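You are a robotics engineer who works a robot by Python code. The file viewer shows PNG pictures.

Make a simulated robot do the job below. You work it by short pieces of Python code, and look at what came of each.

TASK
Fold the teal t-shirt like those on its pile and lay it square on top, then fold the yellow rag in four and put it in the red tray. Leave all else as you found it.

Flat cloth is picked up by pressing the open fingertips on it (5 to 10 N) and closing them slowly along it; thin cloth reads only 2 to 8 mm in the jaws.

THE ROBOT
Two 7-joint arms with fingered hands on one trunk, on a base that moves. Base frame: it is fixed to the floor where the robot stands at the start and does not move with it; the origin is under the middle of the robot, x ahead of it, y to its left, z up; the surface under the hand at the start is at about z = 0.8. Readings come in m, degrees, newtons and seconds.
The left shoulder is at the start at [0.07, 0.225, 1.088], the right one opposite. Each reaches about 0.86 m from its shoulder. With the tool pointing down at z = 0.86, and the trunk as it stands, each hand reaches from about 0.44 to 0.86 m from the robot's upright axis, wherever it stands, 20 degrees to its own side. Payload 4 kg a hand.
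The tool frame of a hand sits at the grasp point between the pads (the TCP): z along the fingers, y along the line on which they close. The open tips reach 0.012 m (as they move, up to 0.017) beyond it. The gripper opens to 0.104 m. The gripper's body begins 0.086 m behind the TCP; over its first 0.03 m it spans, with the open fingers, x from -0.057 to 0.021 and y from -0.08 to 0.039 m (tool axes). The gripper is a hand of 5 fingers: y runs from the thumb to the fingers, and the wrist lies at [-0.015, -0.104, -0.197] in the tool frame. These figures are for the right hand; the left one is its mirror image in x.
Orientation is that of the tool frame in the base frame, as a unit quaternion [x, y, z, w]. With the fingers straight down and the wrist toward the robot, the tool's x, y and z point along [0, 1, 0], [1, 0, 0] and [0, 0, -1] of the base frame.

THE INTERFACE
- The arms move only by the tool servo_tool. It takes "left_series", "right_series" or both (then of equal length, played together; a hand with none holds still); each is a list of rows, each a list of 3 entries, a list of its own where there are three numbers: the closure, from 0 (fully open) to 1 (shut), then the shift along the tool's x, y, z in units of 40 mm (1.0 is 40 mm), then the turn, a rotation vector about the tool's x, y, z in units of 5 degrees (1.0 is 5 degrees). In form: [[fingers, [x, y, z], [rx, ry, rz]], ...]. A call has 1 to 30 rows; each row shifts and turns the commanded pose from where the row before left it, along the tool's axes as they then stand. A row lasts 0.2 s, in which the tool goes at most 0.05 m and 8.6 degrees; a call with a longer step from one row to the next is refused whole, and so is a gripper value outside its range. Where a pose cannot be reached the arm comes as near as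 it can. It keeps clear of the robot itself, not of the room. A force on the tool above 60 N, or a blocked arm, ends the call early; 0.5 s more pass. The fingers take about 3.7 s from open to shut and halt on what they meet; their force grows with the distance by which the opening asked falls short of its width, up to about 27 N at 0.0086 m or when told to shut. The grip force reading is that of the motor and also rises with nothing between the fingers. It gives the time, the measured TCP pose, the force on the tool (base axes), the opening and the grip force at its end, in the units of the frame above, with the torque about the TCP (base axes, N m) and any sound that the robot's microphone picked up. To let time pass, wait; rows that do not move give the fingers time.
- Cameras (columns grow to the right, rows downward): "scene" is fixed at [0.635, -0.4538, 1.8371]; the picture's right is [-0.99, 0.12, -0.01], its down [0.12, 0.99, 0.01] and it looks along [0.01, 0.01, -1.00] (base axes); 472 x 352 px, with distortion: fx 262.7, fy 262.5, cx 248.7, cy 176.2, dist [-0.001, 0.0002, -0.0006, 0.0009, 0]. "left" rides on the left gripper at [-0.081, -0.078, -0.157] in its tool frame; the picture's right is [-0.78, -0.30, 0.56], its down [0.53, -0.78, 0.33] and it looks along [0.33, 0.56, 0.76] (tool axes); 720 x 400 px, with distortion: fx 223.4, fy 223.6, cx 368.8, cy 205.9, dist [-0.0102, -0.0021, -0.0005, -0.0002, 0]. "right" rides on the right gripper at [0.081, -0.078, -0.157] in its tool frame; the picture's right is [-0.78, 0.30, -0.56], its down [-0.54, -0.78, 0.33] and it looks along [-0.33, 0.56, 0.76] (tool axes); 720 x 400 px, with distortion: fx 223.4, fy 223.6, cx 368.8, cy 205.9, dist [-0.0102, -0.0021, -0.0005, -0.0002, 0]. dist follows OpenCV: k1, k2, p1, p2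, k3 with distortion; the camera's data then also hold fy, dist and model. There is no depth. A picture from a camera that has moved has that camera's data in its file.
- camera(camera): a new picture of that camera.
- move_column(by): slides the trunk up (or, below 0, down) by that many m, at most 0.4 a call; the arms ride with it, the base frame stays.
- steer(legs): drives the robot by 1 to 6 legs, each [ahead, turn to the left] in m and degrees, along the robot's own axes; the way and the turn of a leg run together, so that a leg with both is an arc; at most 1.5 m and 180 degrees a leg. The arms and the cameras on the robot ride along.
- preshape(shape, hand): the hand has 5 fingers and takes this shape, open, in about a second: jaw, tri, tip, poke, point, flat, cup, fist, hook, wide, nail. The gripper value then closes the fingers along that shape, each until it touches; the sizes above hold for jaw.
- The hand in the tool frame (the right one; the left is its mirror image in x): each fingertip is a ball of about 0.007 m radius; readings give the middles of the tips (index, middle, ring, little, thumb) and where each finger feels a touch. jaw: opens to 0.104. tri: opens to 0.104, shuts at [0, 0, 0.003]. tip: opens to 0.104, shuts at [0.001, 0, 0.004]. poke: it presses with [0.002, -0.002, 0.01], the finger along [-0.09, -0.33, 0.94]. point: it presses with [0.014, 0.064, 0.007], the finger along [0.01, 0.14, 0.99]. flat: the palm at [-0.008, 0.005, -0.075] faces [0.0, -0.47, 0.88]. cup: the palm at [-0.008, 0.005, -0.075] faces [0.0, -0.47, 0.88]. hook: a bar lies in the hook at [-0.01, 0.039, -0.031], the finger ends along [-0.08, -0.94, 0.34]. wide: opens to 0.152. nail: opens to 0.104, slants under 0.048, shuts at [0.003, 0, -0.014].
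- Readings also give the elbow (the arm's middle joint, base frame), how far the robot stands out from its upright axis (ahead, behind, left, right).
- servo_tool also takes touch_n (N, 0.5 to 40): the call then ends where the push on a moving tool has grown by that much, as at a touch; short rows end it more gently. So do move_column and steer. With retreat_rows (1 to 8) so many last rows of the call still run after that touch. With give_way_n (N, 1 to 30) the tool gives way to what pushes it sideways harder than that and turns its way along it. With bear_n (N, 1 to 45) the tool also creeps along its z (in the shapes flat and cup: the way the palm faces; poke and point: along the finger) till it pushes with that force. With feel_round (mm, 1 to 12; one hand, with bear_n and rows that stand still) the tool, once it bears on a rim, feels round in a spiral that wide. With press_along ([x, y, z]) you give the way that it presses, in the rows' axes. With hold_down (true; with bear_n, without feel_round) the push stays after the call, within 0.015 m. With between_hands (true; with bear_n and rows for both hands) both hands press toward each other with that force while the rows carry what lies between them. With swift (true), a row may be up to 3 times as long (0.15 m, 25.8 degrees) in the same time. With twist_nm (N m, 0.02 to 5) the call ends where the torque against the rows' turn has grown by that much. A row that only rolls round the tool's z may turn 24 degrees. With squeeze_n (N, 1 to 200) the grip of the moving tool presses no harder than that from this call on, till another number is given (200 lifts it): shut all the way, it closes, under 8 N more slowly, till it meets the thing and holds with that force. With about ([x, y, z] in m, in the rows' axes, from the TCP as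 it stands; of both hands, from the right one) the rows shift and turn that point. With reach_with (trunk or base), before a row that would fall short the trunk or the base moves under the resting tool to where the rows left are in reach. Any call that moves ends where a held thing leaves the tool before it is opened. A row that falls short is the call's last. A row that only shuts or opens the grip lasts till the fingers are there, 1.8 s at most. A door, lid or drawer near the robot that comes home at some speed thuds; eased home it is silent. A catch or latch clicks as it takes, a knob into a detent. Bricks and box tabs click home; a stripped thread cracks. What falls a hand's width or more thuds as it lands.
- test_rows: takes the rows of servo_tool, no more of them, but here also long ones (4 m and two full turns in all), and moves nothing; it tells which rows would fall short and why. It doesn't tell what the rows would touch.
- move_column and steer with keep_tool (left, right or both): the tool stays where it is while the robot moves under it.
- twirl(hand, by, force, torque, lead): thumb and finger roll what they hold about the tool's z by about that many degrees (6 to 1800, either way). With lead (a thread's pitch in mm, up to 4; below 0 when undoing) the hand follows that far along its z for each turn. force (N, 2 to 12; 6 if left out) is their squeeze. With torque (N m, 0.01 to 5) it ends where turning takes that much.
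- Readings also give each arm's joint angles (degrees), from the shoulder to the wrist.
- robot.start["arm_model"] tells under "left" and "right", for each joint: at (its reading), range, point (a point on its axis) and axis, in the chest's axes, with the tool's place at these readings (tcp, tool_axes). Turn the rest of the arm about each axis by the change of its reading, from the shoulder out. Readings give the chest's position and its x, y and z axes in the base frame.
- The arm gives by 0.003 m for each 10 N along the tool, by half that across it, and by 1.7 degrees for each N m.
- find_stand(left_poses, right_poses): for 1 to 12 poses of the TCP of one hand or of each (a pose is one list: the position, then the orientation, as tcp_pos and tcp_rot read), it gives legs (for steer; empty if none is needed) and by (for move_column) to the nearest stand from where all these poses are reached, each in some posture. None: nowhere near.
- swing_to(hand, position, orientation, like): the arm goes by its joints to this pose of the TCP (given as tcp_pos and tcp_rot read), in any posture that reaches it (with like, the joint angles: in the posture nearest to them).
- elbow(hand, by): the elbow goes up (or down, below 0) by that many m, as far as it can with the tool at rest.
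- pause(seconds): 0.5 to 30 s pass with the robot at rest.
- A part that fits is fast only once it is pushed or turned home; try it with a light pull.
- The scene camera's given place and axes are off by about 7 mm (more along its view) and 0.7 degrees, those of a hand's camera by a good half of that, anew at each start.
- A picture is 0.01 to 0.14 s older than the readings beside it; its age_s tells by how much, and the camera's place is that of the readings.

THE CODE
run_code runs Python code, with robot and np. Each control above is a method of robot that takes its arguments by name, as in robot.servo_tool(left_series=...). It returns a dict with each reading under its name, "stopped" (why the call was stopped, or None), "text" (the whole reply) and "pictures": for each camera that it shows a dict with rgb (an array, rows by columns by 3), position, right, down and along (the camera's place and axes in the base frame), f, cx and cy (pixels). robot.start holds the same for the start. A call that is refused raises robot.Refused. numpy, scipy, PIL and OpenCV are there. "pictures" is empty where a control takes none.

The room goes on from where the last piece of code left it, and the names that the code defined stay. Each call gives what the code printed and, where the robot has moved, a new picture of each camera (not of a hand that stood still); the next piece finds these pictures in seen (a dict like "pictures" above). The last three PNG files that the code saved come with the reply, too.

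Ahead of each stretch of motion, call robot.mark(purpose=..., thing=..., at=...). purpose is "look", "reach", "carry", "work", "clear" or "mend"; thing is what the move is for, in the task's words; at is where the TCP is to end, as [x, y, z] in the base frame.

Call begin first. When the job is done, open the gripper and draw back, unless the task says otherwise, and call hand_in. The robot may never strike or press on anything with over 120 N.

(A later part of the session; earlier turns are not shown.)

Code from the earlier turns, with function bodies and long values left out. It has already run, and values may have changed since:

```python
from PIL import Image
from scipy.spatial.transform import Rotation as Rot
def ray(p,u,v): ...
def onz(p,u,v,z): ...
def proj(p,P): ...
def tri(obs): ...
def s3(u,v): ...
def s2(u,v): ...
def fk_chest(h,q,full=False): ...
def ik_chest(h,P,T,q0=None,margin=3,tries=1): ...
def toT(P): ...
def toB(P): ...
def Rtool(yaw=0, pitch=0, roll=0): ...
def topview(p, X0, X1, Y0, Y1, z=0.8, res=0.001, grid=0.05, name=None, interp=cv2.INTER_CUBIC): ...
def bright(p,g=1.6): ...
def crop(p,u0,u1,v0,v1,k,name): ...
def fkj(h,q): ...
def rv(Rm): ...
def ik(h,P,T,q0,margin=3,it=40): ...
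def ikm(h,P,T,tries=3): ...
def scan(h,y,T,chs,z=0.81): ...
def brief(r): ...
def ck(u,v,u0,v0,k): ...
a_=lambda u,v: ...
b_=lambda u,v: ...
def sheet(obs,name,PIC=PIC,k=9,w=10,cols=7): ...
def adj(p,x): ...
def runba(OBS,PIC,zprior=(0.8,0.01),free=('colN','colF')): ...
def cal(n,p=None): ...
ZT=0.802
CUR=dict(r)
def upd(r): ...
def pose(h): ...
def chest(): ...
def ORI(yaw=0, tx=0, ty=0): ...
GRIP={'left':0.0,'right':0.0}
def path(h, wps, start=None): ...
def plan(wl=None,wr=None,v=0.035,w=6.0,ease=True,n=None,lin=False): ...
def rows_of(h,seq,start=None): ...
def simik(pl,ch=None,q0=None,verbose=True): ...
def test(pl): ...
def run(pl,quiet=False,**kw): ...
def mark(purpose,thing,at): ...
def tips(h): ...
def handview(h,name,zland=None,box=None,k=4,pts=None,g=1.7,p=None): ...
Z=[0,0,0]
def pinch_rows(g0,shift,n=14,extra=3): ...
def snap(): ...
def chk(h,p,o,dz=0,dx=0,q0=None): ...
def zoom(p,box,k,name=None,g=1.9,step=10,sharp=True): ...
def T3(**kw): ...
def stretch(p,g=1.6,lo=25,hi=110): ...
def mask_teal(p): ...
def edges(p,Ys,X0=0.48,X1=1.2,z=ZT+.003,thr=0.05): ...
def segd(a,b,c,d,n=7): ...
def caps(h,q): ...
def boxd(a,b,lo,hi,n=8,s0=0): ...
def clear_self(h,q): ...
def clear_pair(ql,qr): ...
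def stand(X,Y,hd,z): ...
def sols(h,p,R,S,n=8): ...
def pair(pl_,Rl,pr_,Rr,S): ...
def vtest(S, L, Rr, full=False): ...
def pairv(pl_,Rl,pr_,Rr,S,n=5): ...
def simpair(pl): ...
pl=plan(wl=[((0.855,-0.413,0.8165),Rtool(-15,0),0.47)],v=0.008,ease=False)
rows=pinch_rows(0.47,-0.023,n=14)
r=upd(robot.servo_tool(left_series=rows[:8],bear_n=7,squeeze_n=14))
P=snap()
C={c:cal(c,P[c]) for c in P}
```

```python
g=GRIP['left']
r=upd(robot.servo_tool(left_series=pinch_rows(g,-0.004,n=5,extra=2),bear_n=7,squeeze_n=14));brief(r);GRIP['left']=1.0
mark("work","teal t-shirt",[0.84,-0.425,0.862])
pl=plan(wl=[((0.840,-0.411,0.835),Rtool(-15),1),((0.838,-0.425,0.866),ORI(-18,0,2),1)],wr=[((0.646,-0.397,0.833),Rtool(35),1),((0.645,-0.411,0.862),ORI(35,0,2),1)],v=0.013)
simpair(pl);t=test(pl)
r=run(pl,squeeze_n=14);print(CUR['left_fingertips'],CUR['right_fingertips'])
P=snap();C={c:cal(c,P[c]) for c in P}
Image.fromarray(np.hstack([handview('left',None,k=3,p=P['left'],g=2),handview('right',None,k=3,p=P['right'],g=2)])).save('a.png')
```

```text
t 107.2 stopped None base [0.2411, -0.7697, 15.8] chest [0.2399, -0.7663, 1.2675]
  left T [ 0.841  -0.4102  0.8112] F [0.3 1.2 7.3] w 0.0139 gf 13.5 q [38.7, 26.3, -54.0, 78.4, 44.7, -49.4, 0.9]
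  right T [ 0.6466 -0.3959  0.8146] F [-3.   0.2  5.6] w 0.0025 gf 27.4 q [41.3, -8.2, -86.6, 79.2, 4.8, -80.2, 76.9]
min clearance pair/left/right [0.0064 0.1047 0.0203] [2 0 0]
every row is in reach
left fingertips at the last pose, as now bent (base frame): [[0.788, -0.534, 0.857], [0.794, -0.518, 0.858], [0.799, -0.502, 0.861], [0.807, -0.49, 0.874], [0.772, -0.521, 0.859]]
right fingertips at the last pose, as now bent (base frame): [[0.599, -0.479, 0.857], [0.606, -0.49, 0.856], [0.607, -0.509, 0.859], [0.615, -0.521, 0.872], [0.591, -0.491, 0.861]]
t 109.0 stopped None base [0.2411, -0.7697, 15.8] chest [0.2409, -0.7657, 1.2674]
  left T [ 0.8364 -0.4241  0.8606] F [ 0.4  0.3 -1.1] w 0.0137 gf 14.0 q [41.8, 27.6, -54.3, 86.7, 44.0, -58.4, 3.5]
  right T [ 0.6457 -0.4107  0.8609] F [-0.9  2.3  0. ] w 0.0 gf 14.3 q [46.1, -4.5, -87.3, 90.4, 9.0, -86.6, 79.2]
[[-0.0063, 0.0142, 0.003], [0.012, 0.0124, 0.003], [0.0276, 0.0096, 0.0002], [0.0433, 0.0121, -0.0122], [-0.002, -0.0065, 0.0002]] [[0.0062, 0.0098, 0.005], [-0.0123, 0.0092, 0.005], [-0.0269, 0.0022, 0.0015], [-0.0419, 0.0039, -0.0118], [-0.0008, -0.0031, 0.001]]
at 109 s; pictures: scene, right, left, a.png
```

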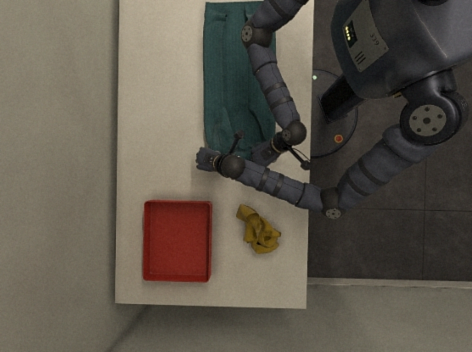

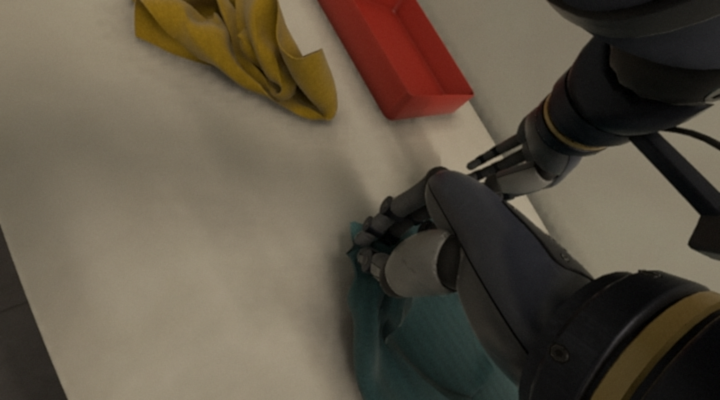

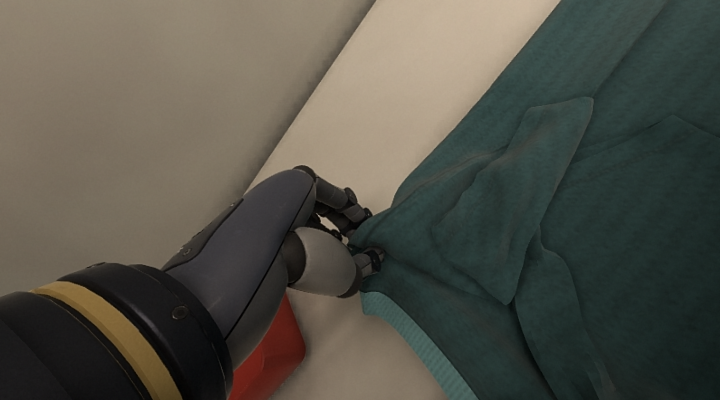

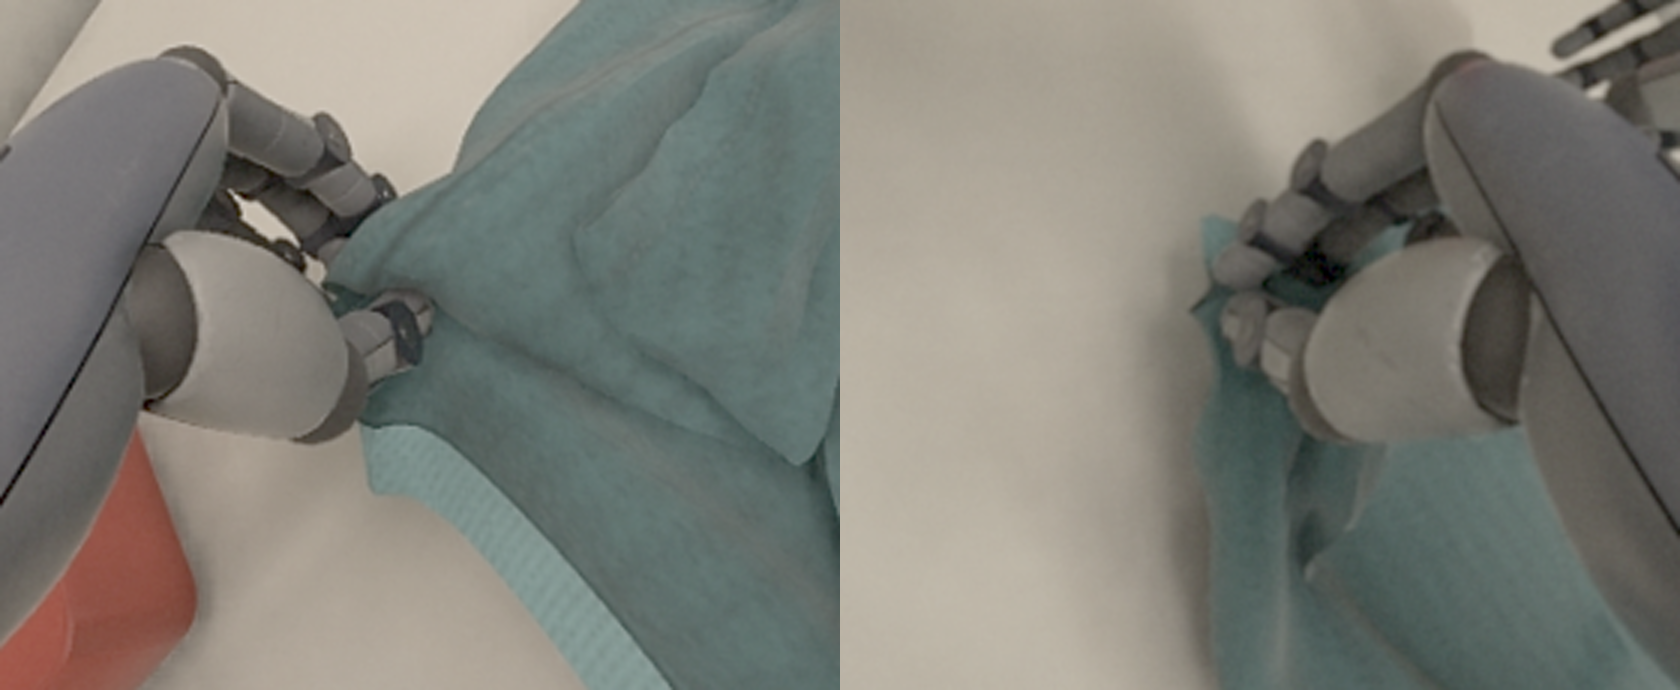

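```python
mark("work","teal t-shirt",[0.84,-0.56,0.965])
wl=[((0.839,-0.475,0.925),ORI(-22,0,5),1),((0.84,-0.562,0.965),ORI(-27,0,10),1)]
wr=[((0.645,-0.463,0.925),ORI(35,0,5),1),((0.645,-0.555,0.965),ORI(35,0,10),1)]
pl=plan(wl,wr,v=0.025);simik(pl);simpair(pl);t=test(pl)
if 'every row is in reach' in t['text']:
    r=run(pl);print(CUR['left_fingertips'],CUR['right_fingertips'])
    P=snap();C={c:cal(c,P[c]) for c in P}
    Image.fromarray(np.hstack([handview('left',None,k=3,p=P['left'],g=2),handview('right',None,k=3,p=P['right'],g=2)])).save('a.png')
```

```text
left n 10 max err mm 0.3 at 1 q [ 53.  13. -61.  96.  37. -80.  13.] elbow [ 0.5314 -0.3392  1.079 ]
right n 10 max err mm 0.3 at 8 q [  46.   19.  -83.  133.    9. -100.   83.] elbow [ 0.7326 -0.9051  1.0498]
min clearance pair/left/right [0.0137 0.0811 0.0347] [0 9 0]
every row is in reach
left fingertips at the last pose, as now bent (base frame): [[0.773, -0.673, 0.96], [0.782, -0.658, 0.962], [0.789, -0.643, 0.968], [0.799, -0.634, 0.982], [0.759, -0.659, 0.964]]
right fingertips at the last pose, as now bent (base frame): [[0.578, -0.619, 0.961], [0.586, -0.635, 0.959], [0.587, -0.652, 0.96], [0.595, -0.666, 0.971], [0.57, -0.631, 0.963]]
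t 111.6 stopped None base [0.2411, -0.7697, 15.8] chest [0.241, -0.7659, 1.2676]
  left T [ 0.8397 -0.5629  0.9645] F [-1.7 -0.6 -1.7] w 0.0137 gf 14.2 q [52.6, 13.1, -60.8, 96.5, 37.2, -80.2, 12.9]
  right T [ 0.6445 -0.5549  0.9645] F [-1.1  0.5 -0.3] w 0.0 gf 14.3 q [46.2, 19.2, -82.6, 133.2, 9.0, -100.1, 82.6]
[[-0.0063, 0.0142, 0.003], [0.012, 0.0124, 0.003], [0.0276, 0.0096, 0.0002], [0.0433, 0.0121, -0.0122], [-0.002, -0.0065, 0.0002]] [[0.0062, 0.0098, 0.005], [-0.0123, 0.0092, 0.005], [-0.0269, 0.0022, 0.0015], [-0.0419, 0.0039, -0.0118], [-0.0008, -0.0031, 0.001]]
at 112 s; pictures: scene, right, left, a.png
```

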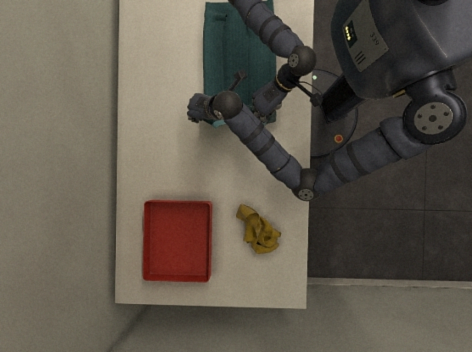

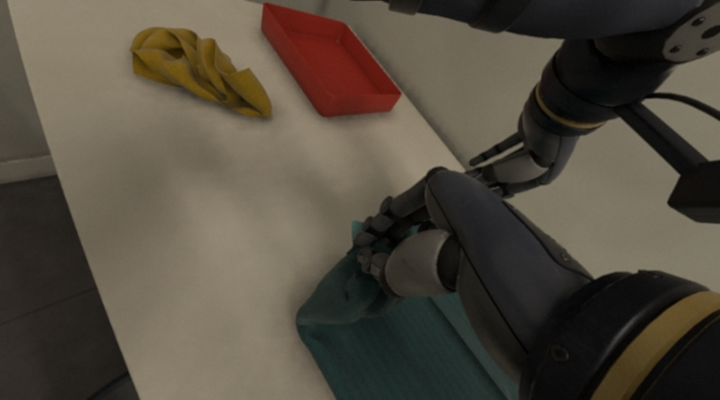

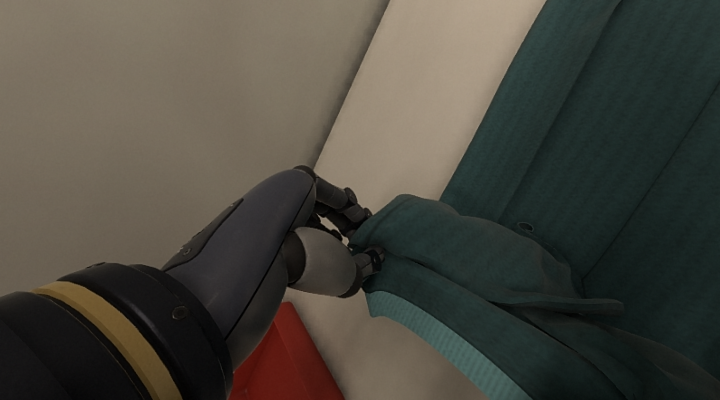

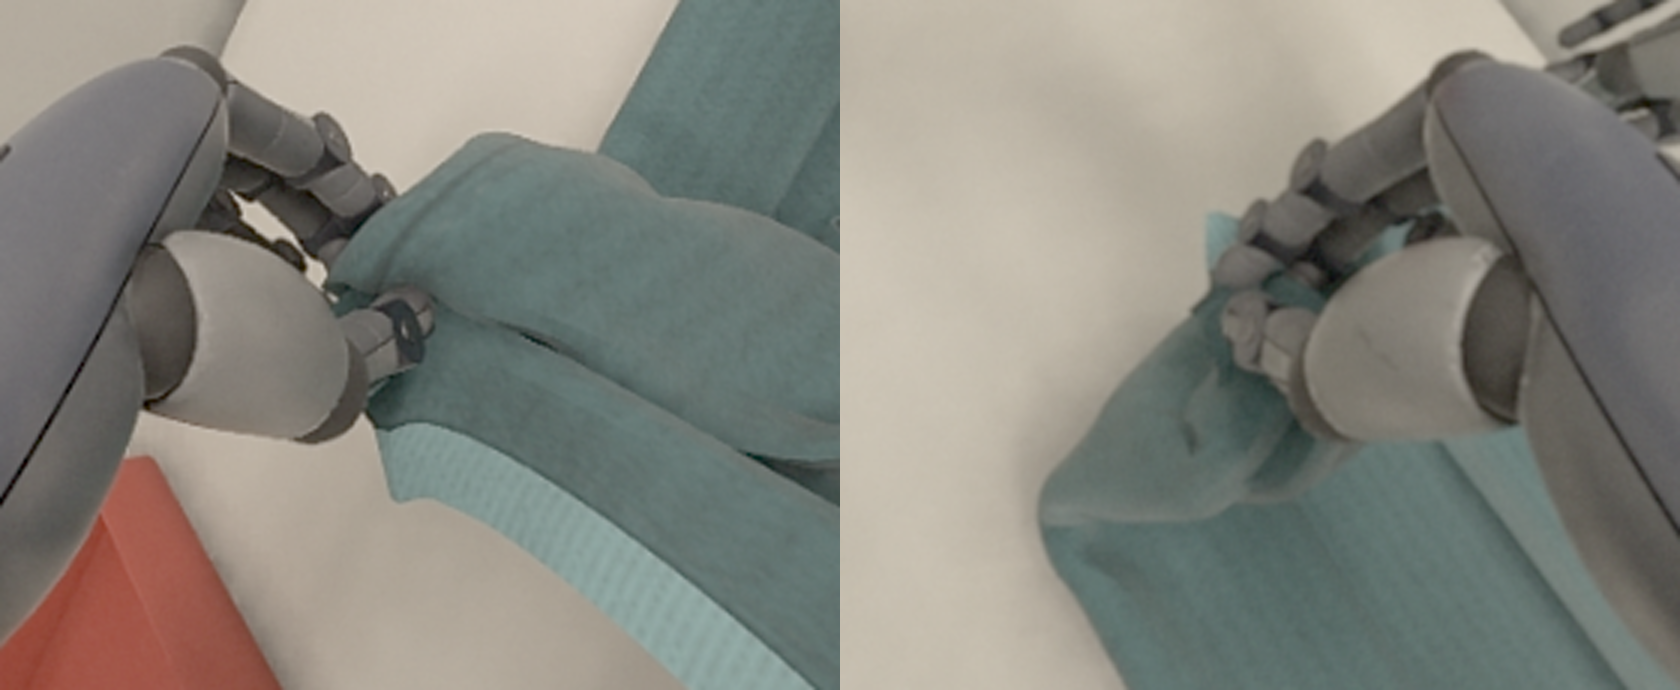

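```python
def heading(): return np.degrees(np.arctan2(chest()[1][1,0],chest()[1][0,0]))
def simseq(seq,q=None):
    # seq: list of (stand, pl, Rl, pr, Rr), interpolated in small steps
    q=q or {h:np.array(CUR[h+'_joint angles'],float) for h in ('left','right')}
    cp,_=chest();prev=(np.array([cp[0],cp[1],heading(),cp[2]]),*pose('left'),*pose('right'))
    for S,pl_,Rl,pr_,Rr in seq:
        cur=(np.array(S,float),np.array(pl_),Rl,np.array(pr_),Rr);em=[0,0];cm=[9,9,9]
        for f in np.linspace(0,1,13)[1:]:
            sp,sR=stand(*(prev[0]+(cur[0]-prev[0])*f))
            for j,h in enumerate(('left','right')):
                p=prev[1+2*j]+(cur[1+2*j]-prev[1+2*j])*f;R=prev[2+2*j]@Rot.from_rotvec(rv(prev[2+2*j].T@cur[2+2*j])*f).as_matrix()
                q[h],e,_=ik(h,sR.T@(p-sp),sR.T@R,q[h],margin=2);em[j]=max(em[j],e)
            cm=np.minimum(cm,[clear_pair(q['left'],q['right']),clear_self('left',q['left']),clear_self('right',q['right'])])
        print(np.round(S,2),'err mm',np.round(np.array(em)*1000,1),'clear',np.round(cm,3),np.round(q['left']).astype(int),np.round(q['right']).astype(int))
        prev=cur
cp,_=chest();print(cp,heading())
def stg(hd,y,z,tl,yl=-30,yr=35): return ((cp[0],cp[1],hd,cp[2]),(0.84,y,z),ORI(yl,0,tl),(0.645,y,z),ORI(yr,0,tl))
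for h1 in (-10,-16):
    simseq([stg(h1,-0.558,0.965,10,-27),stg(h1,-0.70,0.98,22),stg(h1,-0.85,0.97,38),stg(-50,-0.85,0.97,38),stg(-50,-0.94,0.94,52),stg(-50,-1.0,0.885,64)]);print()
```

```text
[ 0.3325 -0.7308  1.2676] 22.77775669967549
[  0.33  -0.73 -10.     1.27] err mm [0. 0.] clear [0.046 0.088 0.034] [ 32  58 -41 126  40 -79  33] [ 50  -6 -90 114  18 -84  67]
[  0.33  -0.73 -10.     1.27] err mm [0. 0.] clear [0.044 0.109 0.023] [  49   27  -58  115   27 -106   34] [ 48  29 -84 137  19 -64  66]
[  0.33  -0.73 -10.     1.27] err mm [0.  0.2] clear [0.044 0.046 0.044] [  60   -5  -72   79   20 -112   33] [ 48  69 -89 135  31 -10  56]
[  0.33  -0.73 -50.     1.27] err mm [0.2 0.1] clear [0.044 0.058 0.084] [  70   53  -86  118   51 -113   71] [  93    8 -129  105   52   15   59]
[  0.33  -0.73 -50.     1.27] err mm [0.3 0. ] clear [0.043 0.113 0.085] [  77   29  -99   88   58 -113   65] [  89   10 -141   86   45   47   70]
[  0.33  -0.73 -50.     1.27] err mm [0.3 0.3] clear [0.043 0.076 0.078] [  71    7 -104   49   57 -109   48] [  73    7 -143   56   41   73   80]

[  0.33  -0.73 -16.     1.27] err mm [0. 0.] clear [0.046 0.089 0.024] [ 24  70 -37 130  42 -73  39] [ 51 -10 -91 110  20 -81  64]
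[  0.33  -0.73 -16.     1.27] err mm [0. 0.] clear [0.044 0.113 0.013] [  46   34  -54  120   28 -107   37] [ 49  24 -85 133  23 -62  62]
[  0.33  -0.73 -16.     1.27] err mm [0.2 0.2] clear [0.044 0.068 0.042] [  65    4  -77   86   30 -113   42] [ 56  61 -95 131  45 -11  44]
[  0.33  -0.73 -50.     1.27] err mm [0.2 0.2] clear [0.044 0.078 0.081] [  70   53  -86  118   51 -113   71] [  95    6 -132  105   61   17   53]
[  0.33  -0.73 -50.     1.27] err mm [0.3 0. ] clear [0.043 0.113 0.081] [  77   29  -99   88   58 -113   65] [  91    7 -145   86   50   50   67]
[  0.33  -0.73 -50.     1.27] err mm [0.3 0. ] clear [0.043 0.076 0.077] [  71    7 -104   49   57 -109   48] [  73    6 -145   56   43   73   79]
at 112 s; pictures: none, as the robot has not moved
```

```python
mark("work","teal t-shirt",[0.84,-0.84,0.97])
r=upd(robot.steer(legs=[[0,-35]],keep_tool='both'));brief(r)
wl=[((0.84,-0.70,0.985),ORI(-30,0,20),1),((0.84,-0.835,0.972),ORI(-30,0,33),1)]
wr=[((0.645,-0.70,0.985),ORI(35,0,20),1),((0.645,-0.84,0.972),ORI(35,0,33),1)]
pl=plan(wl,wr,v=0.03);simik(pl);simpair(pl);t=test(pl)
if 'every row is in reach' in t['text'] and not r['stopped']:
    r=run(pl);print(CUR['left_fingertips'],CUR['right_fingertips'])
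    P=snap();C={c:cal(c,P[c]) for c in P}
    topview(bright(C['scene']),0.45,1.15,-1.1,-0.25,z=ZT+.005,name='c.png',res=0.0008);
```

```text
t 117.7 stopped None base [0.2403, -0.7644, -19.2] chest [0.2409, -0.7655, 1.268]
  left T [ 0.8394 -0.5605  0.9642] F [-0.1 -0.  -0.6] w 0.0137 gf 13.9 q [29.3, 61.6, -40.0, 127.2, 40.2, -77.4, 34.7]
  right T [ 0.6446 -0.5535  0.9647] F [ 2.2  0.8 -0.3] w 0.0 gf 14.3 q [50.5, -7.8, -90.3, 111.6, 18.6, -82.7, 65.7]
left n 13 max err mm 0.2 at 0 q [  58.    3.  -69.   89.   21. -112.   36.] elbow [ 0.725  -0.5875  1.0991]
right n 13 max err mm 0.1 at 0 q [ 48.  64. -86. 136.  35. -21.  51.] elbow [ 0.4148 -1.2712  1.1596]
min clearance pair/left/right [0.0416 0.0608 0.0206] [12 12  3]
every row is in reach
left fingertips at the last pose, as now bent (base frame): [[0.74, -0.941, 0.963], [0.749, -0.929, 0.971], [0.756, -0.918, 0.983], [0.766, -0.916, 0.999], [0.726, -0.929, 0.972]]
right fingertips at the last pose, as now bent (base frame): [[0.544, -0.902, 0.974], [0.552, -0.915, 0.965], [0.553, -0.932, 0.96], [0.561, -0.949, 0.965], [0.536, -0.914, 0.97]]
t 120.9 stopped None base [0.2403, -0.7644, -19.1] chest [0.2409, -0.7662, 1.2681]
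  left T [ 0.8395 -0.8356  0.9719] F [ 0.2  0.9 -1. ] w 0.0133 gf 14.1 q [64.8, 4.7, -76.9, 88.7, 31.0, -108.9, 43.4]
  right T [ 0.6454 -0.8407  0.9724] F [-1.8  3.7  0. ] w 0.0 gf 14.1 q [48.8, 63.6, -86.1, 135.9, 36.2, -20.3, 50.1]
[[-0.0063, 0.0142, 0.003], [0.0114, 0.0124, 0.0032], [0.0276, 0.0096, 0.0002], [0.0433, 0.0121, -0.0122], [-0.003, -0.006, 0.0003]] [[0.0062, 0.0098, 0.005], [-0.0123, 0.0092, 0.005], [-0.0269, 0.0022, 0.0015], [-0.0419, 0.0039, -0.0118], [-0.0008, -0.0031, 0.001]]
at 121 s; pictures: scene, right, left, c.png
```

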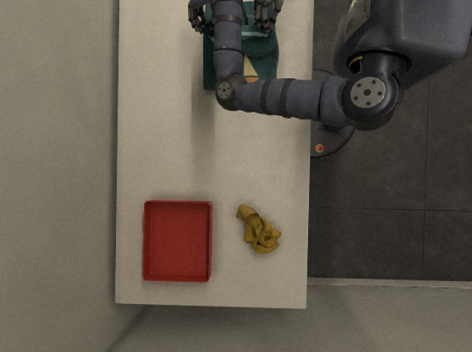

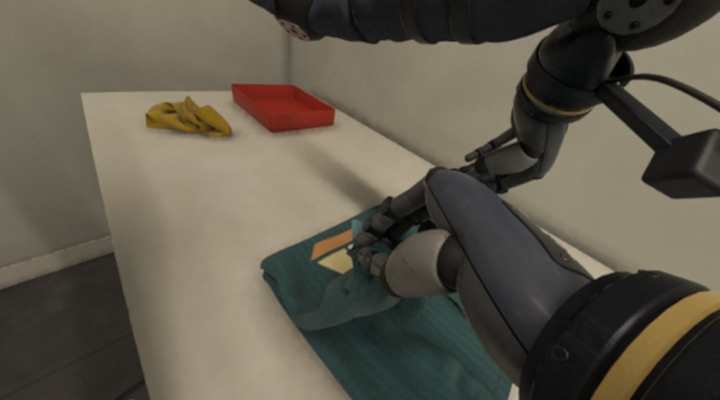

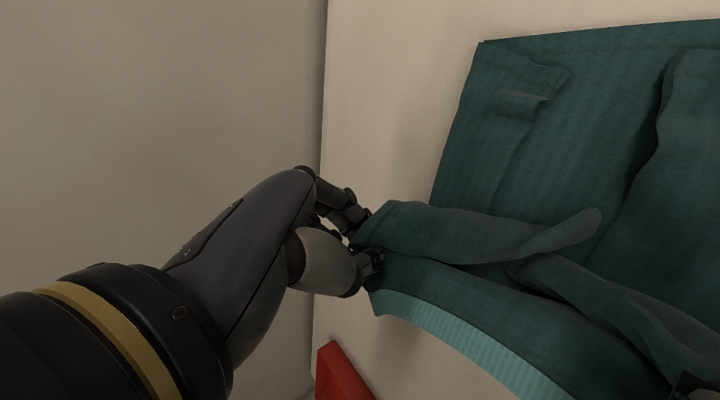

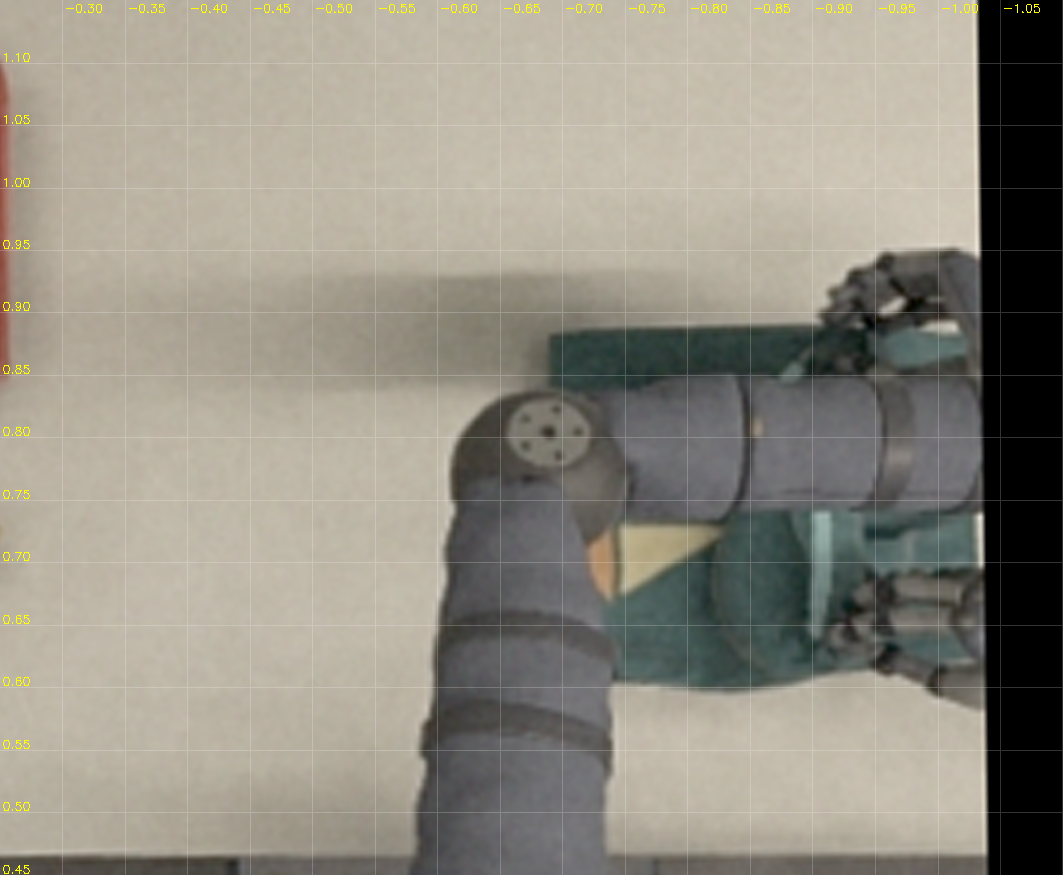

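```python
mark("work","teal t-shirt",[0.845,-0.965,0.885])
r=upd(robot.steer(legs=[[0,-39]],keep_tool='both'));brief(r);print(heading())
wl=[((0.842,-0.91,0.94),ORI(-30,0,49),1),((0.845,-0.962,0.888),ORI(-30,0,63),1)]
wr=[((0.644,-0.915,0.94),ORI(35,0,49),1),((0.643,-0.97,0.888),ORI(35,0,63),1)]
pl=plan(wl,wr,v=0.022,w=4);simik(pl);simpair(pl);t=test(pl)
if 'every row is in reach' in t['text'] and not r['stopped']:
    r=run(pl);print(CUR['left_fingertips'],CUR['right_fingertips'])
    P=snap();C={c:cal(c,P[c]) for c in P}
    topview(bright(C['scene']),0.45,1.15,-1.1,-0.25,z=ZT+.005,name='c.png',res=0.0008);
```

```text
t 126.4 stopped None base [0.2374, -0.7697, -48.8] chest [0.2413, -0.7656, 1.2682]
  left T [ 0.8388 -0.8394  0.9716] F [-0.3  0.8 -0.3] w 0.0133 gf 14.0 q [59.4, 44.3, -71.4, 116.8, 40.6, -115.4, 61.5]
  right T [ 0.6443 -0.8424  0.9722] F [ 0.4  0.5 -0.2] w 0.0 gf 13.4 q [79.7, 24.2, -112.0, 114.9, 75.3, -9.7, 24.4]
-41.92079585501423
left n 10 max err mm 0.1 at 4 q [  70.    3. -100.   51.   50. -110.   46.] elbow [ 0.7618 -0.8192  1.1499]
right n 10 max err mm 0.2 at 0 q [  77.   16. -146.   73.   48.   65.   68.] elbow [ 0.412  -1.2095  1.1813]
min clearance pair/left/right [0.0415 0.0668 0.0977] [0 9 9]
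every row is in reach
left fingertips at the last pose, as now bent (base frame): [[0.73, -1.062, 0.876], [0.737, -1.056, 0.89], [0.745, -1.052, 0.905], [0.753, -1.058, 0.922], [0.715, -1.056, 0.888]]
right fingertips at the last pose, as now bent (base frame): [[0.525, -1.033, 0.895], [0.534, -1.041, 0.882], [0.536, -1.052, 0.869], [0.544, -1.07, 0.865], [0.518, -1.042, 0.886]]
t 129.1 stopped None base [0.2374, -0.7697, -48.8] chest [0.2409, -0.766, 1.2686]
  left T [ 0.8443 -0.9618  0.8886] F [-0.3  0.5  0.5] w 0.0131 gf 13.8 q [71.3, 2.4, -103.9, 51.4, 53.5, -108.8, 47.2]
  right T [ 0.643  -0.9701  0.8885] F [ 1.7  2.8 -0.6] w 0.0 gf 14.1 q [34.8, 27.5, -65.5, 73.0, 142.1, -60.6, -62.3]
[[-0.0063, 0.0142, 0.003], [0.0114, 0.0124, 0.0032], [0.0276, 0.0096, 0.0002], [0.0433, 0.0121, -0.0122], [-0.003, -0.006, 0.0003]] [[0.0062, 0.0098, 0.005], [-0.0123, 0.0092, 0.005], [-0.0269, 0.0022, 0.0015], [-0.0419, 0.0039, -0.0118], [-0.0008, -0.0031, 0.001]]
at 129 s; pictures: scene, right, left, c.png
```

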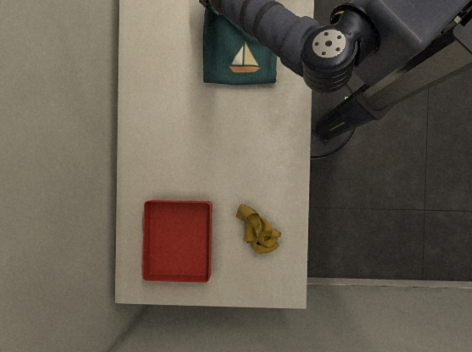

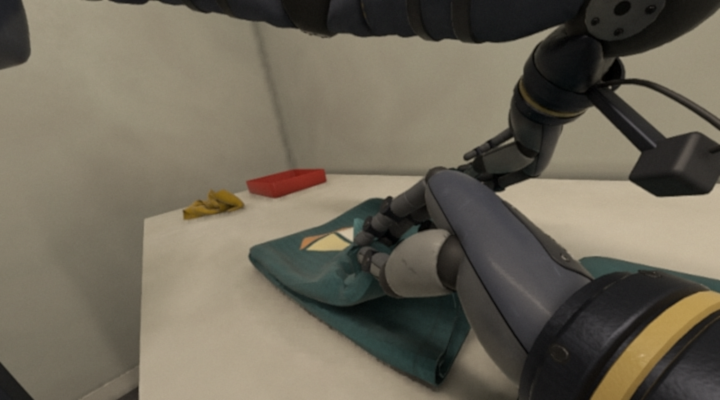

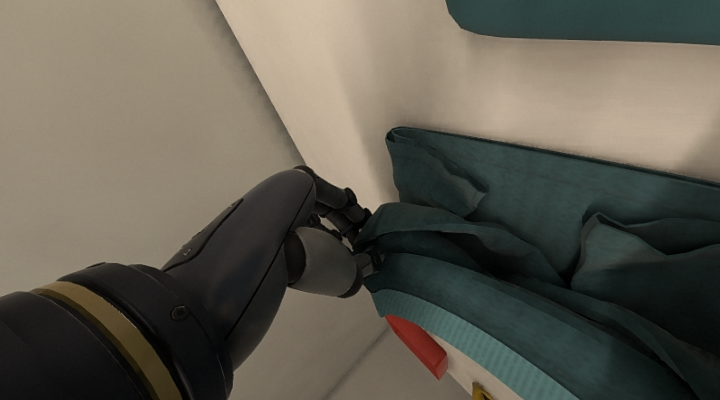

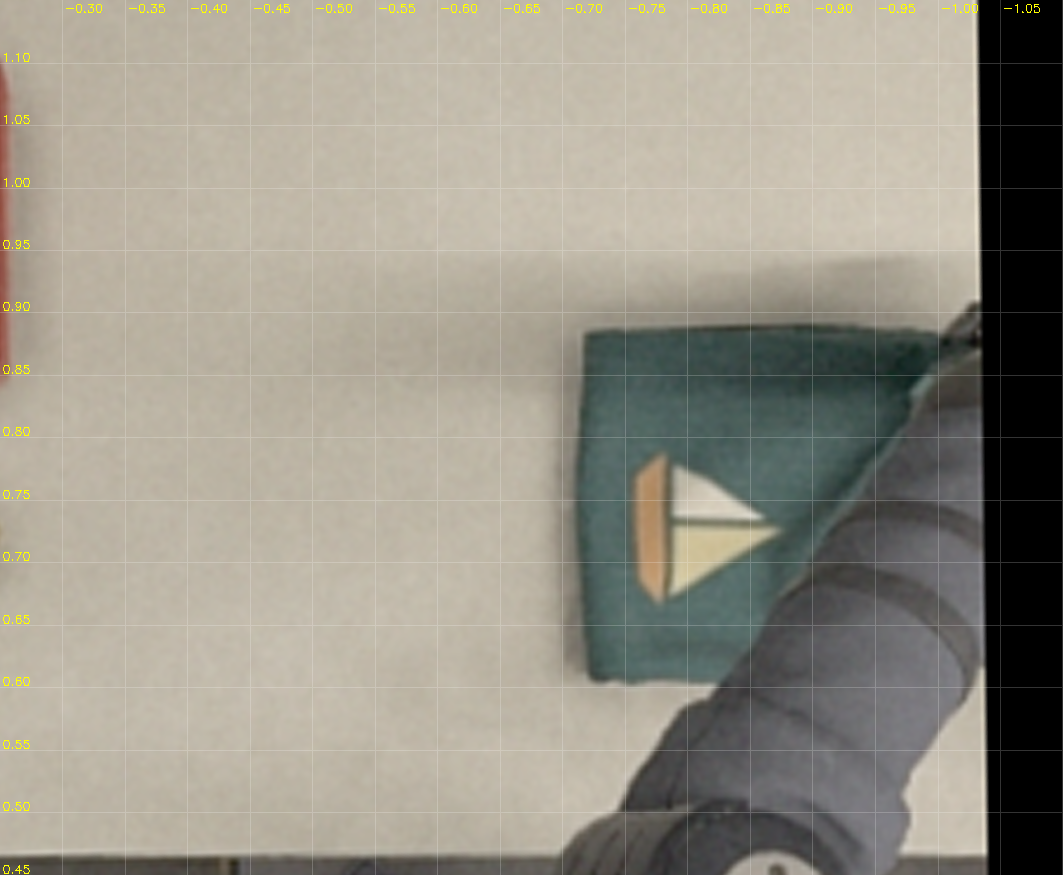

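```python
mark("work","teal t-shirt",[0.847,-0.972,0.872])
wl=[((0.847,-0.972,0.872),ORI(-33,0,68),1)]
wr=[((0.641,-0.980,0.877),ORI(33,0,68),1)]
pl=plan(wl,wr,v=0.01,w=2);simik(pl);simpair(pl);t=test(pl)
wl2=wl+[((0.851,-0.978,0.871),ORI(-33,0,68),0.8),((0.862,-1.0,0.878),ORI(-33,0,62),0.55),((0.875,-1.03,0.92),ORI(-25,0,40),0.45)]
wr2=wr+[((0.637,-0.986,0.877),ORI(33,0,68),0.8),((0.626,-1.01,0.884),ORI(33,0,62),0.55),((0.615,-1.04,0.925),ORI(25,0,40),0.45)]
pl2=plan(wl2,wr2,v=0.02,w=5);simik(pl2);simpair(pl2);t=test(pl2)
cp,cR=chest();q={h:np.array(CUR[h+'_joint angles'],float) for h in ('left','right')}
for h in q:
    zs=[]
    for p,R,g in pl2[h]:
        q[h],e,pts=ik(h,cR.T@(p-cp),cR.T@R,q[h],margin=1);zs.append(min(min((cR@a+cp)[2],(cR@b+cp)[2])-r_ for a,b,r_ in caps(h,q[h])))
    print(h,np.round(zs,3))
```

```text
left n 5 max err mm 0.1 at 0 q [  68.   -6. -106.   33.   53. -105.   36.] elbow [ 0.7221 -0.8515  1.143 ]
right n 5 max err mm 0.3 at 2 q [ 33.  25. -64.  66. 146. -66. -64.] elbow [ 0.2821 -1.1552  1.018 ]
min clearance pair/left/right [0.044  0.0475 0.0996] [0 4 4]
every row is in reach
left fingertips at the last pose, as now bent (base frame): [[0.731, -1.071, 0.859], [0.739, -1.066, 0.873], [0.747, -1.064, 0.888], [0.756, -1.072, 0.904], [0.716, -1.066, 0.872]]
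right fingertips at the last pose, as now bent (base frame): [[0.522, -1.043, 0.885], [0.532, -1.05, 0.871], [0.532, -1.06, 0.856], [0.54, -1.077, 0.851], [0.514, -1.051, 0.874]]
left n 17 max err mm 0.2 at 5 q [ 77.   6. -98.  56.  52. -98.  58.] elbow [ 0.7837 -0.8133  1.1912]
right n 17 max err mm 0.2 at 2 q [ 49.  46. -74.  96. 124. -44. -38.] elbow [ 0.2253 -1.2353  1.1108]
min clearance pair/left/right [0.0444 0.0421 0.0998] [0 5 2]
every row is in reach
left fingertips at the last pose, as now bent (base frame): [[0.753, -1.137, 0.91], [0.759, -1.125, 0.92], [0.766, -1.116, 0.933], [0.774, -1.115, 0.951], [0.737, -1.128, 0.919]]
right fingertips at the last pose, as now bent (base frame): [[0.491, -1.098, 0.927], [0.497, -1.112, 0.916], [0.494, -1.127, 0.908], [0.5, -1.146, 0.91], [0.481, -1.109, 0.922]]
left [0.869 0.86  0.855 0.855 0.854 0.854 0.855 0.856 0.858 0.861 0.865 0.872
 0.881 0.891 0.9   0.907 0.91 ]
right [0.847 0.84  0.837 0.837 0.837 0.837 0.838 0.839 0.842 0.845 0.849 0.856
 0.866 0.878 0.887 0.894 0.897]
at 130 s; pictures: scene
```

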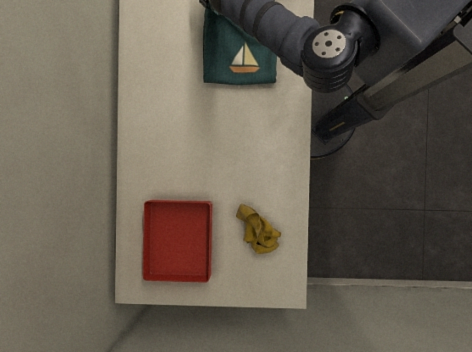

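```python
wr2=[((p[0],p[1],p[2]+0.005),R,g) for p,R,g in wr2]
mark("work","teal t-shirt",[0.875,-1.03,0.92])
pl2=plan(wl2,wr2,v=0.02,w=5)
r=run(pl2)
P=snap();C={c:cal(c,P[c]) for c in P}
topview(bright(C['scene']),0.45,1.15,-1.1,-0.25,z=ZT+.01,name='c.png',res=0.0008);
zoom(P['left'],(300,720,0,400),3,'a.png',step=20,g=2.2);zoom(P['right'],(150,570,100,400),3,'b.png',step=20,g=2.2);
```

```text
t 133.7 stopped None base [0.2374, -0.7697, -48.8] chest [0.241, -0.7661, 1.2684]
  left T [ 0.8755 -1.0302  0.9197] F [ 1.4  0.9 -0.8] w 0.0565 gf 0.0 q [75.0, 6.2, -94.2, 55.3, 48.7, -99.2, 56.9]
  right T [ 0.6146 -1.0407  0.9292] F [ 1.   2.5 -0.7] w 0.0569 gf 0.0 q [45.7, 45.0, -69.6, 96.4, 121.0, -47.1, -36.7]
at 134 s; pictures: scene, right, left, c.png, a.png, b.png
```

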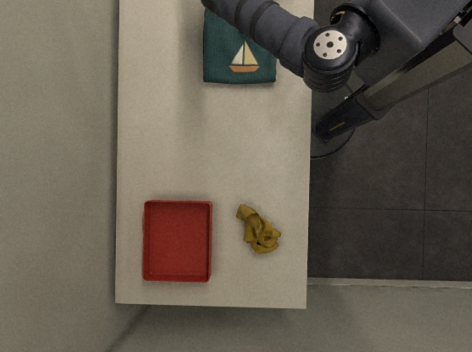

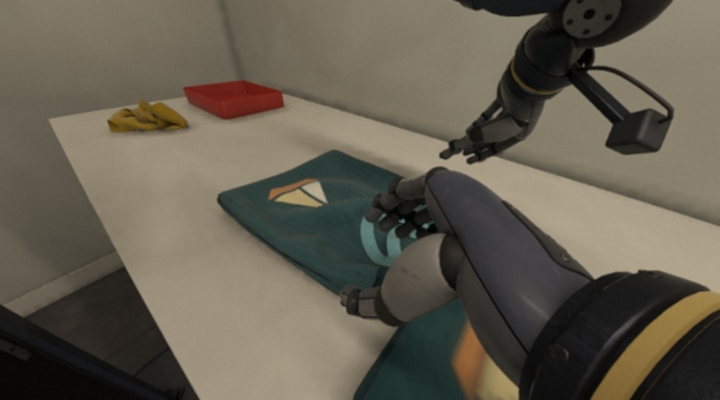

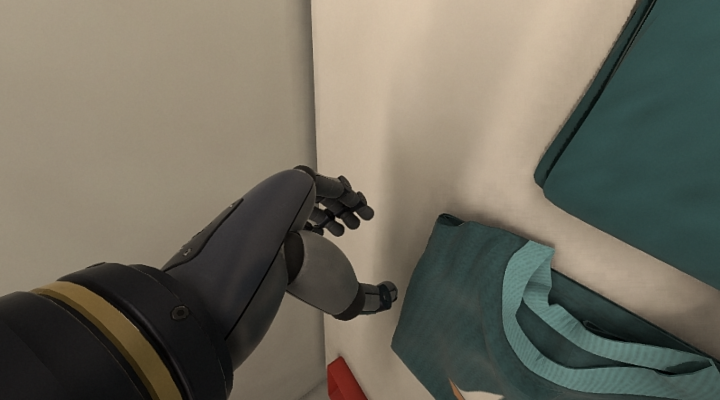

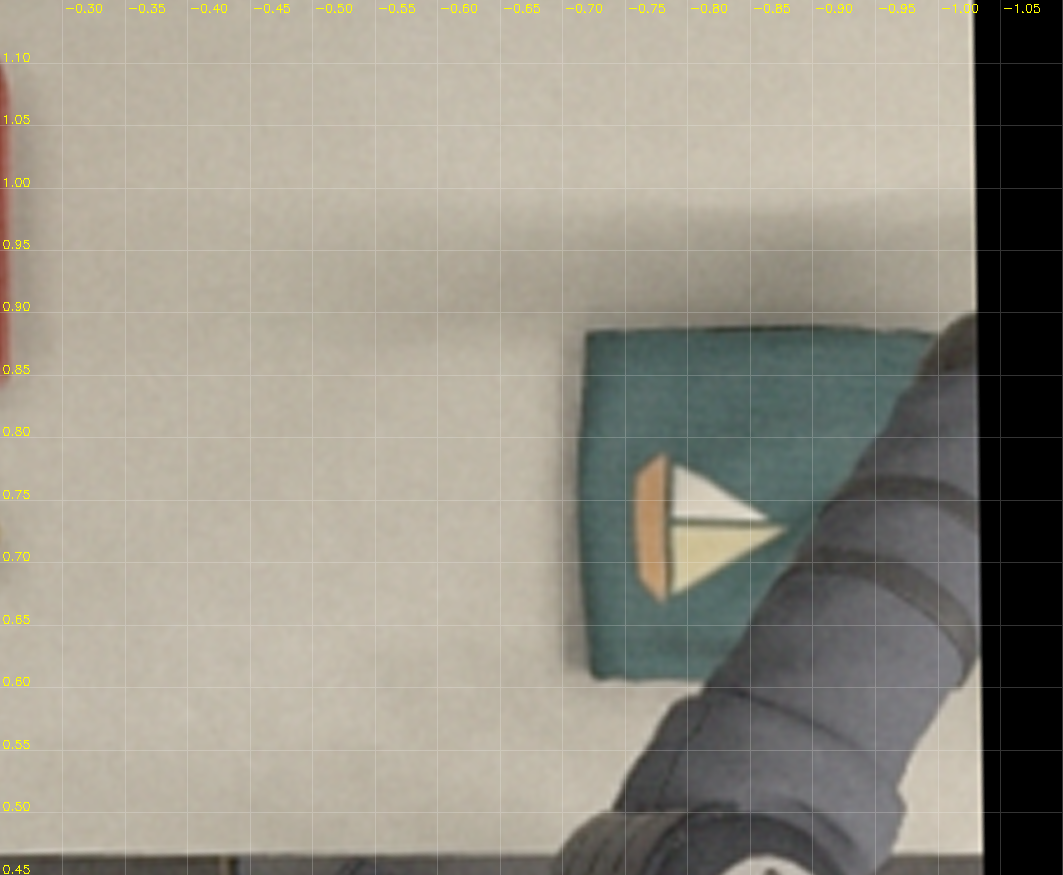

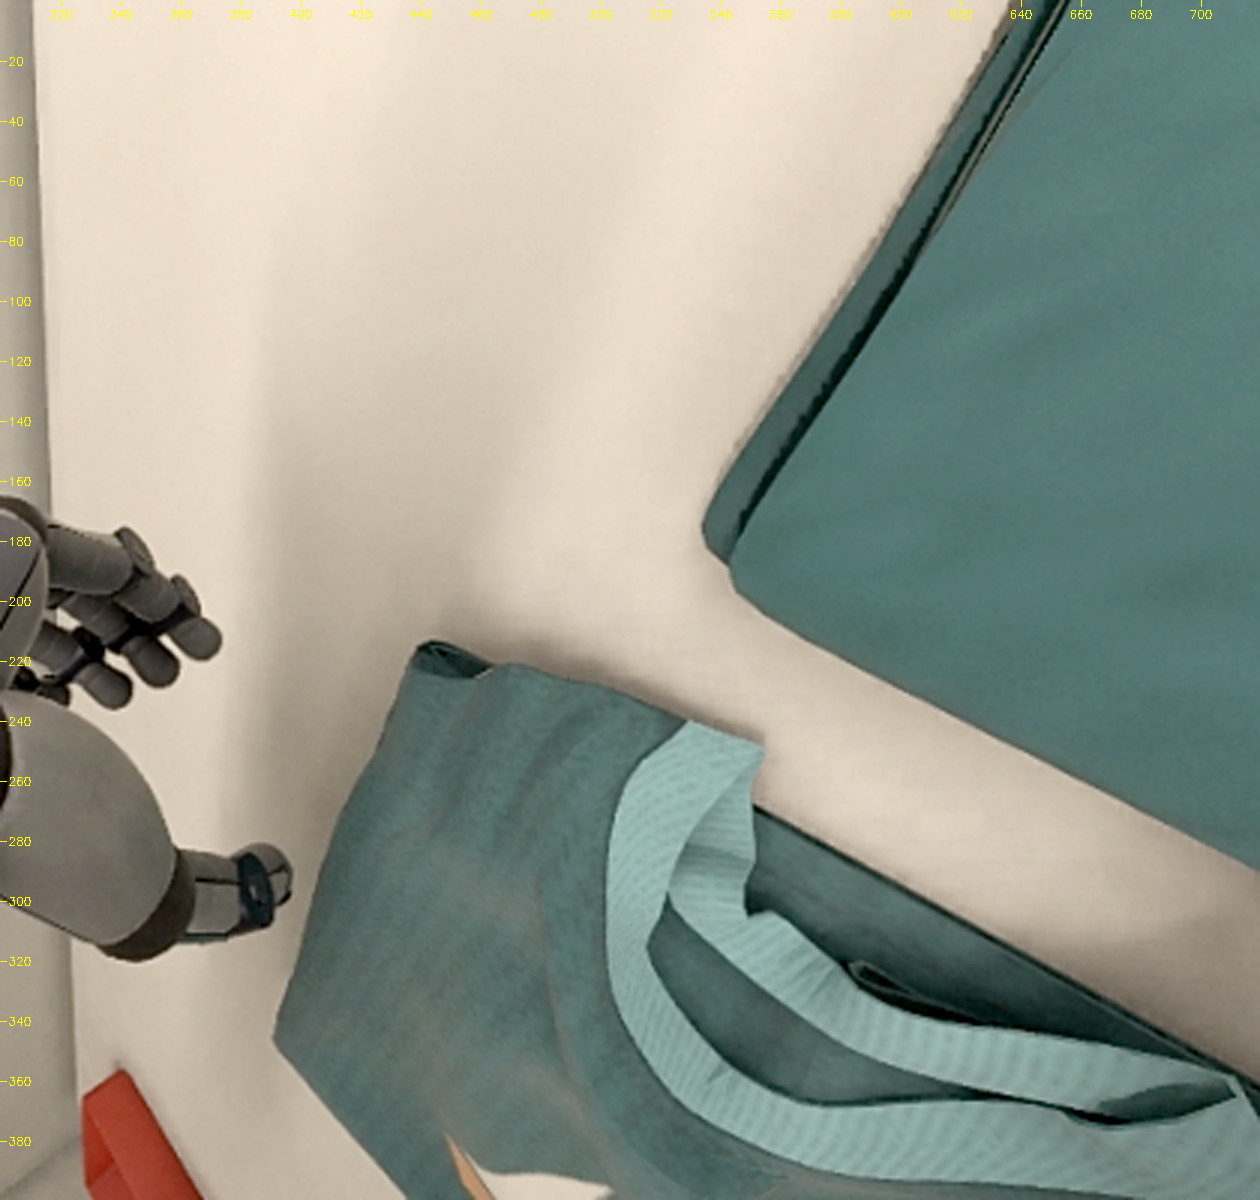

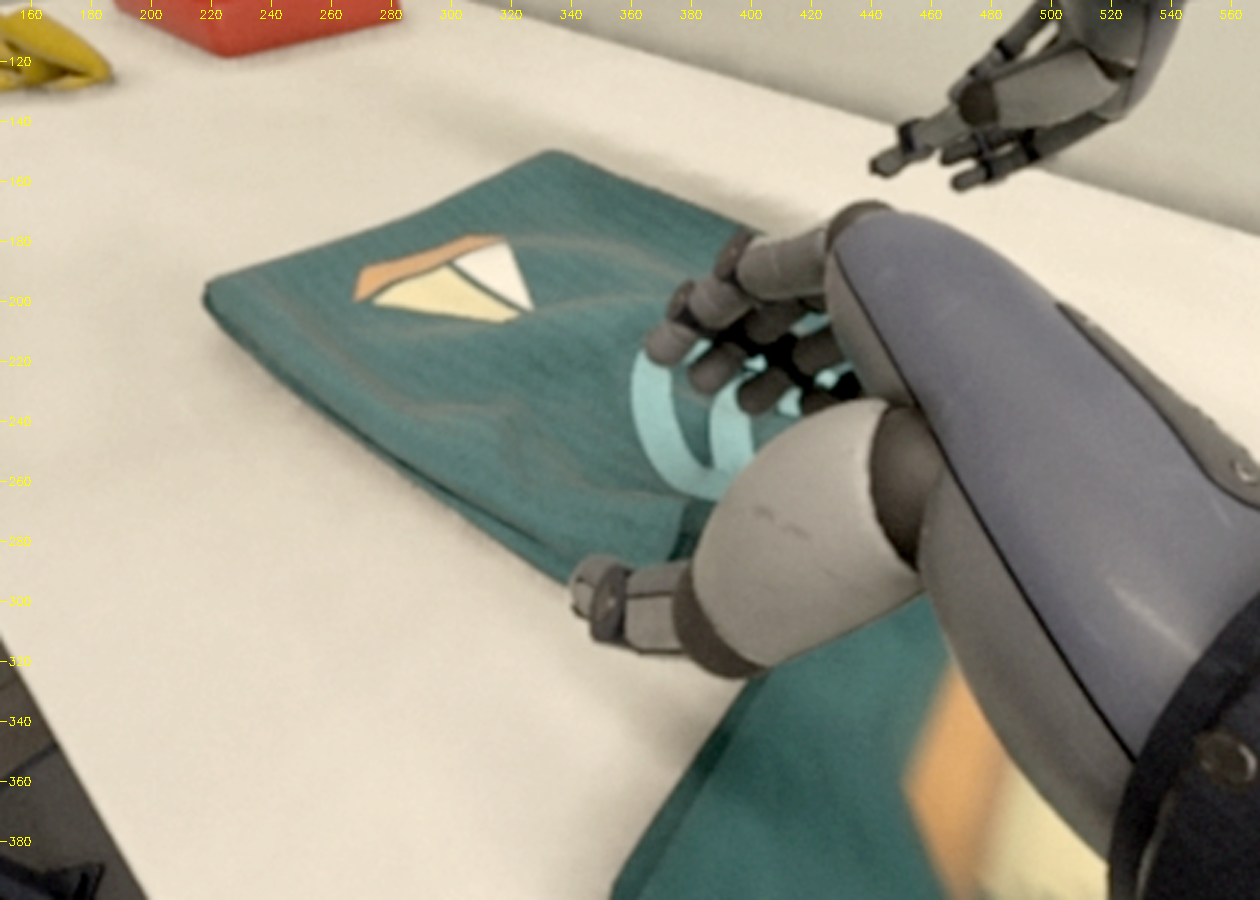

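```python
P_fold=P
topview(bright(C['left'],2.0),0.55,0.95,-1.2,-0.68,z=ZT+.012,name='a.png',res=0.0005);
hds=[10,0,-10,-20,-30,-40]
for X in (0.30,0.24):
  for Y in (-1.0,-1.08,-1.16):
    print(X,Y,' '.join(''.join(pairv((0.845+dx,-0.99+dy,z),Rtool(-15,-5),(0.645+dx,-0.995+dy,z),Rtool(15,5),stand(X,Y,hd,1.268)) for dx,dy,z in ((0,0,0.82),(-0.03,-0.15,0.93),(-0.077,-0.38,0.9),(-0.077,-0.38,0.85))) for hd in hds))
```

```text
0.3 -1.0 +RLL +RLL +RLL ++oL ++oo ++++
0.3 -1.08 +RLL +RLL ++Ro ++++ o+++ xo++
0.3 -1.16 +RLL +oRR x+Rx xoR+ Ro++ Rx++
0.24 -1.0 +RLL +RLL ++LL ++LL ++++ x+++
0.24 -1.08 +RLL ++LL ++oL ++++ o+++ R+++
0.24 -1.16 ++LL ++Ro x+++ x+++ R+++ R+++
at 134 s; pictures: a.png
```

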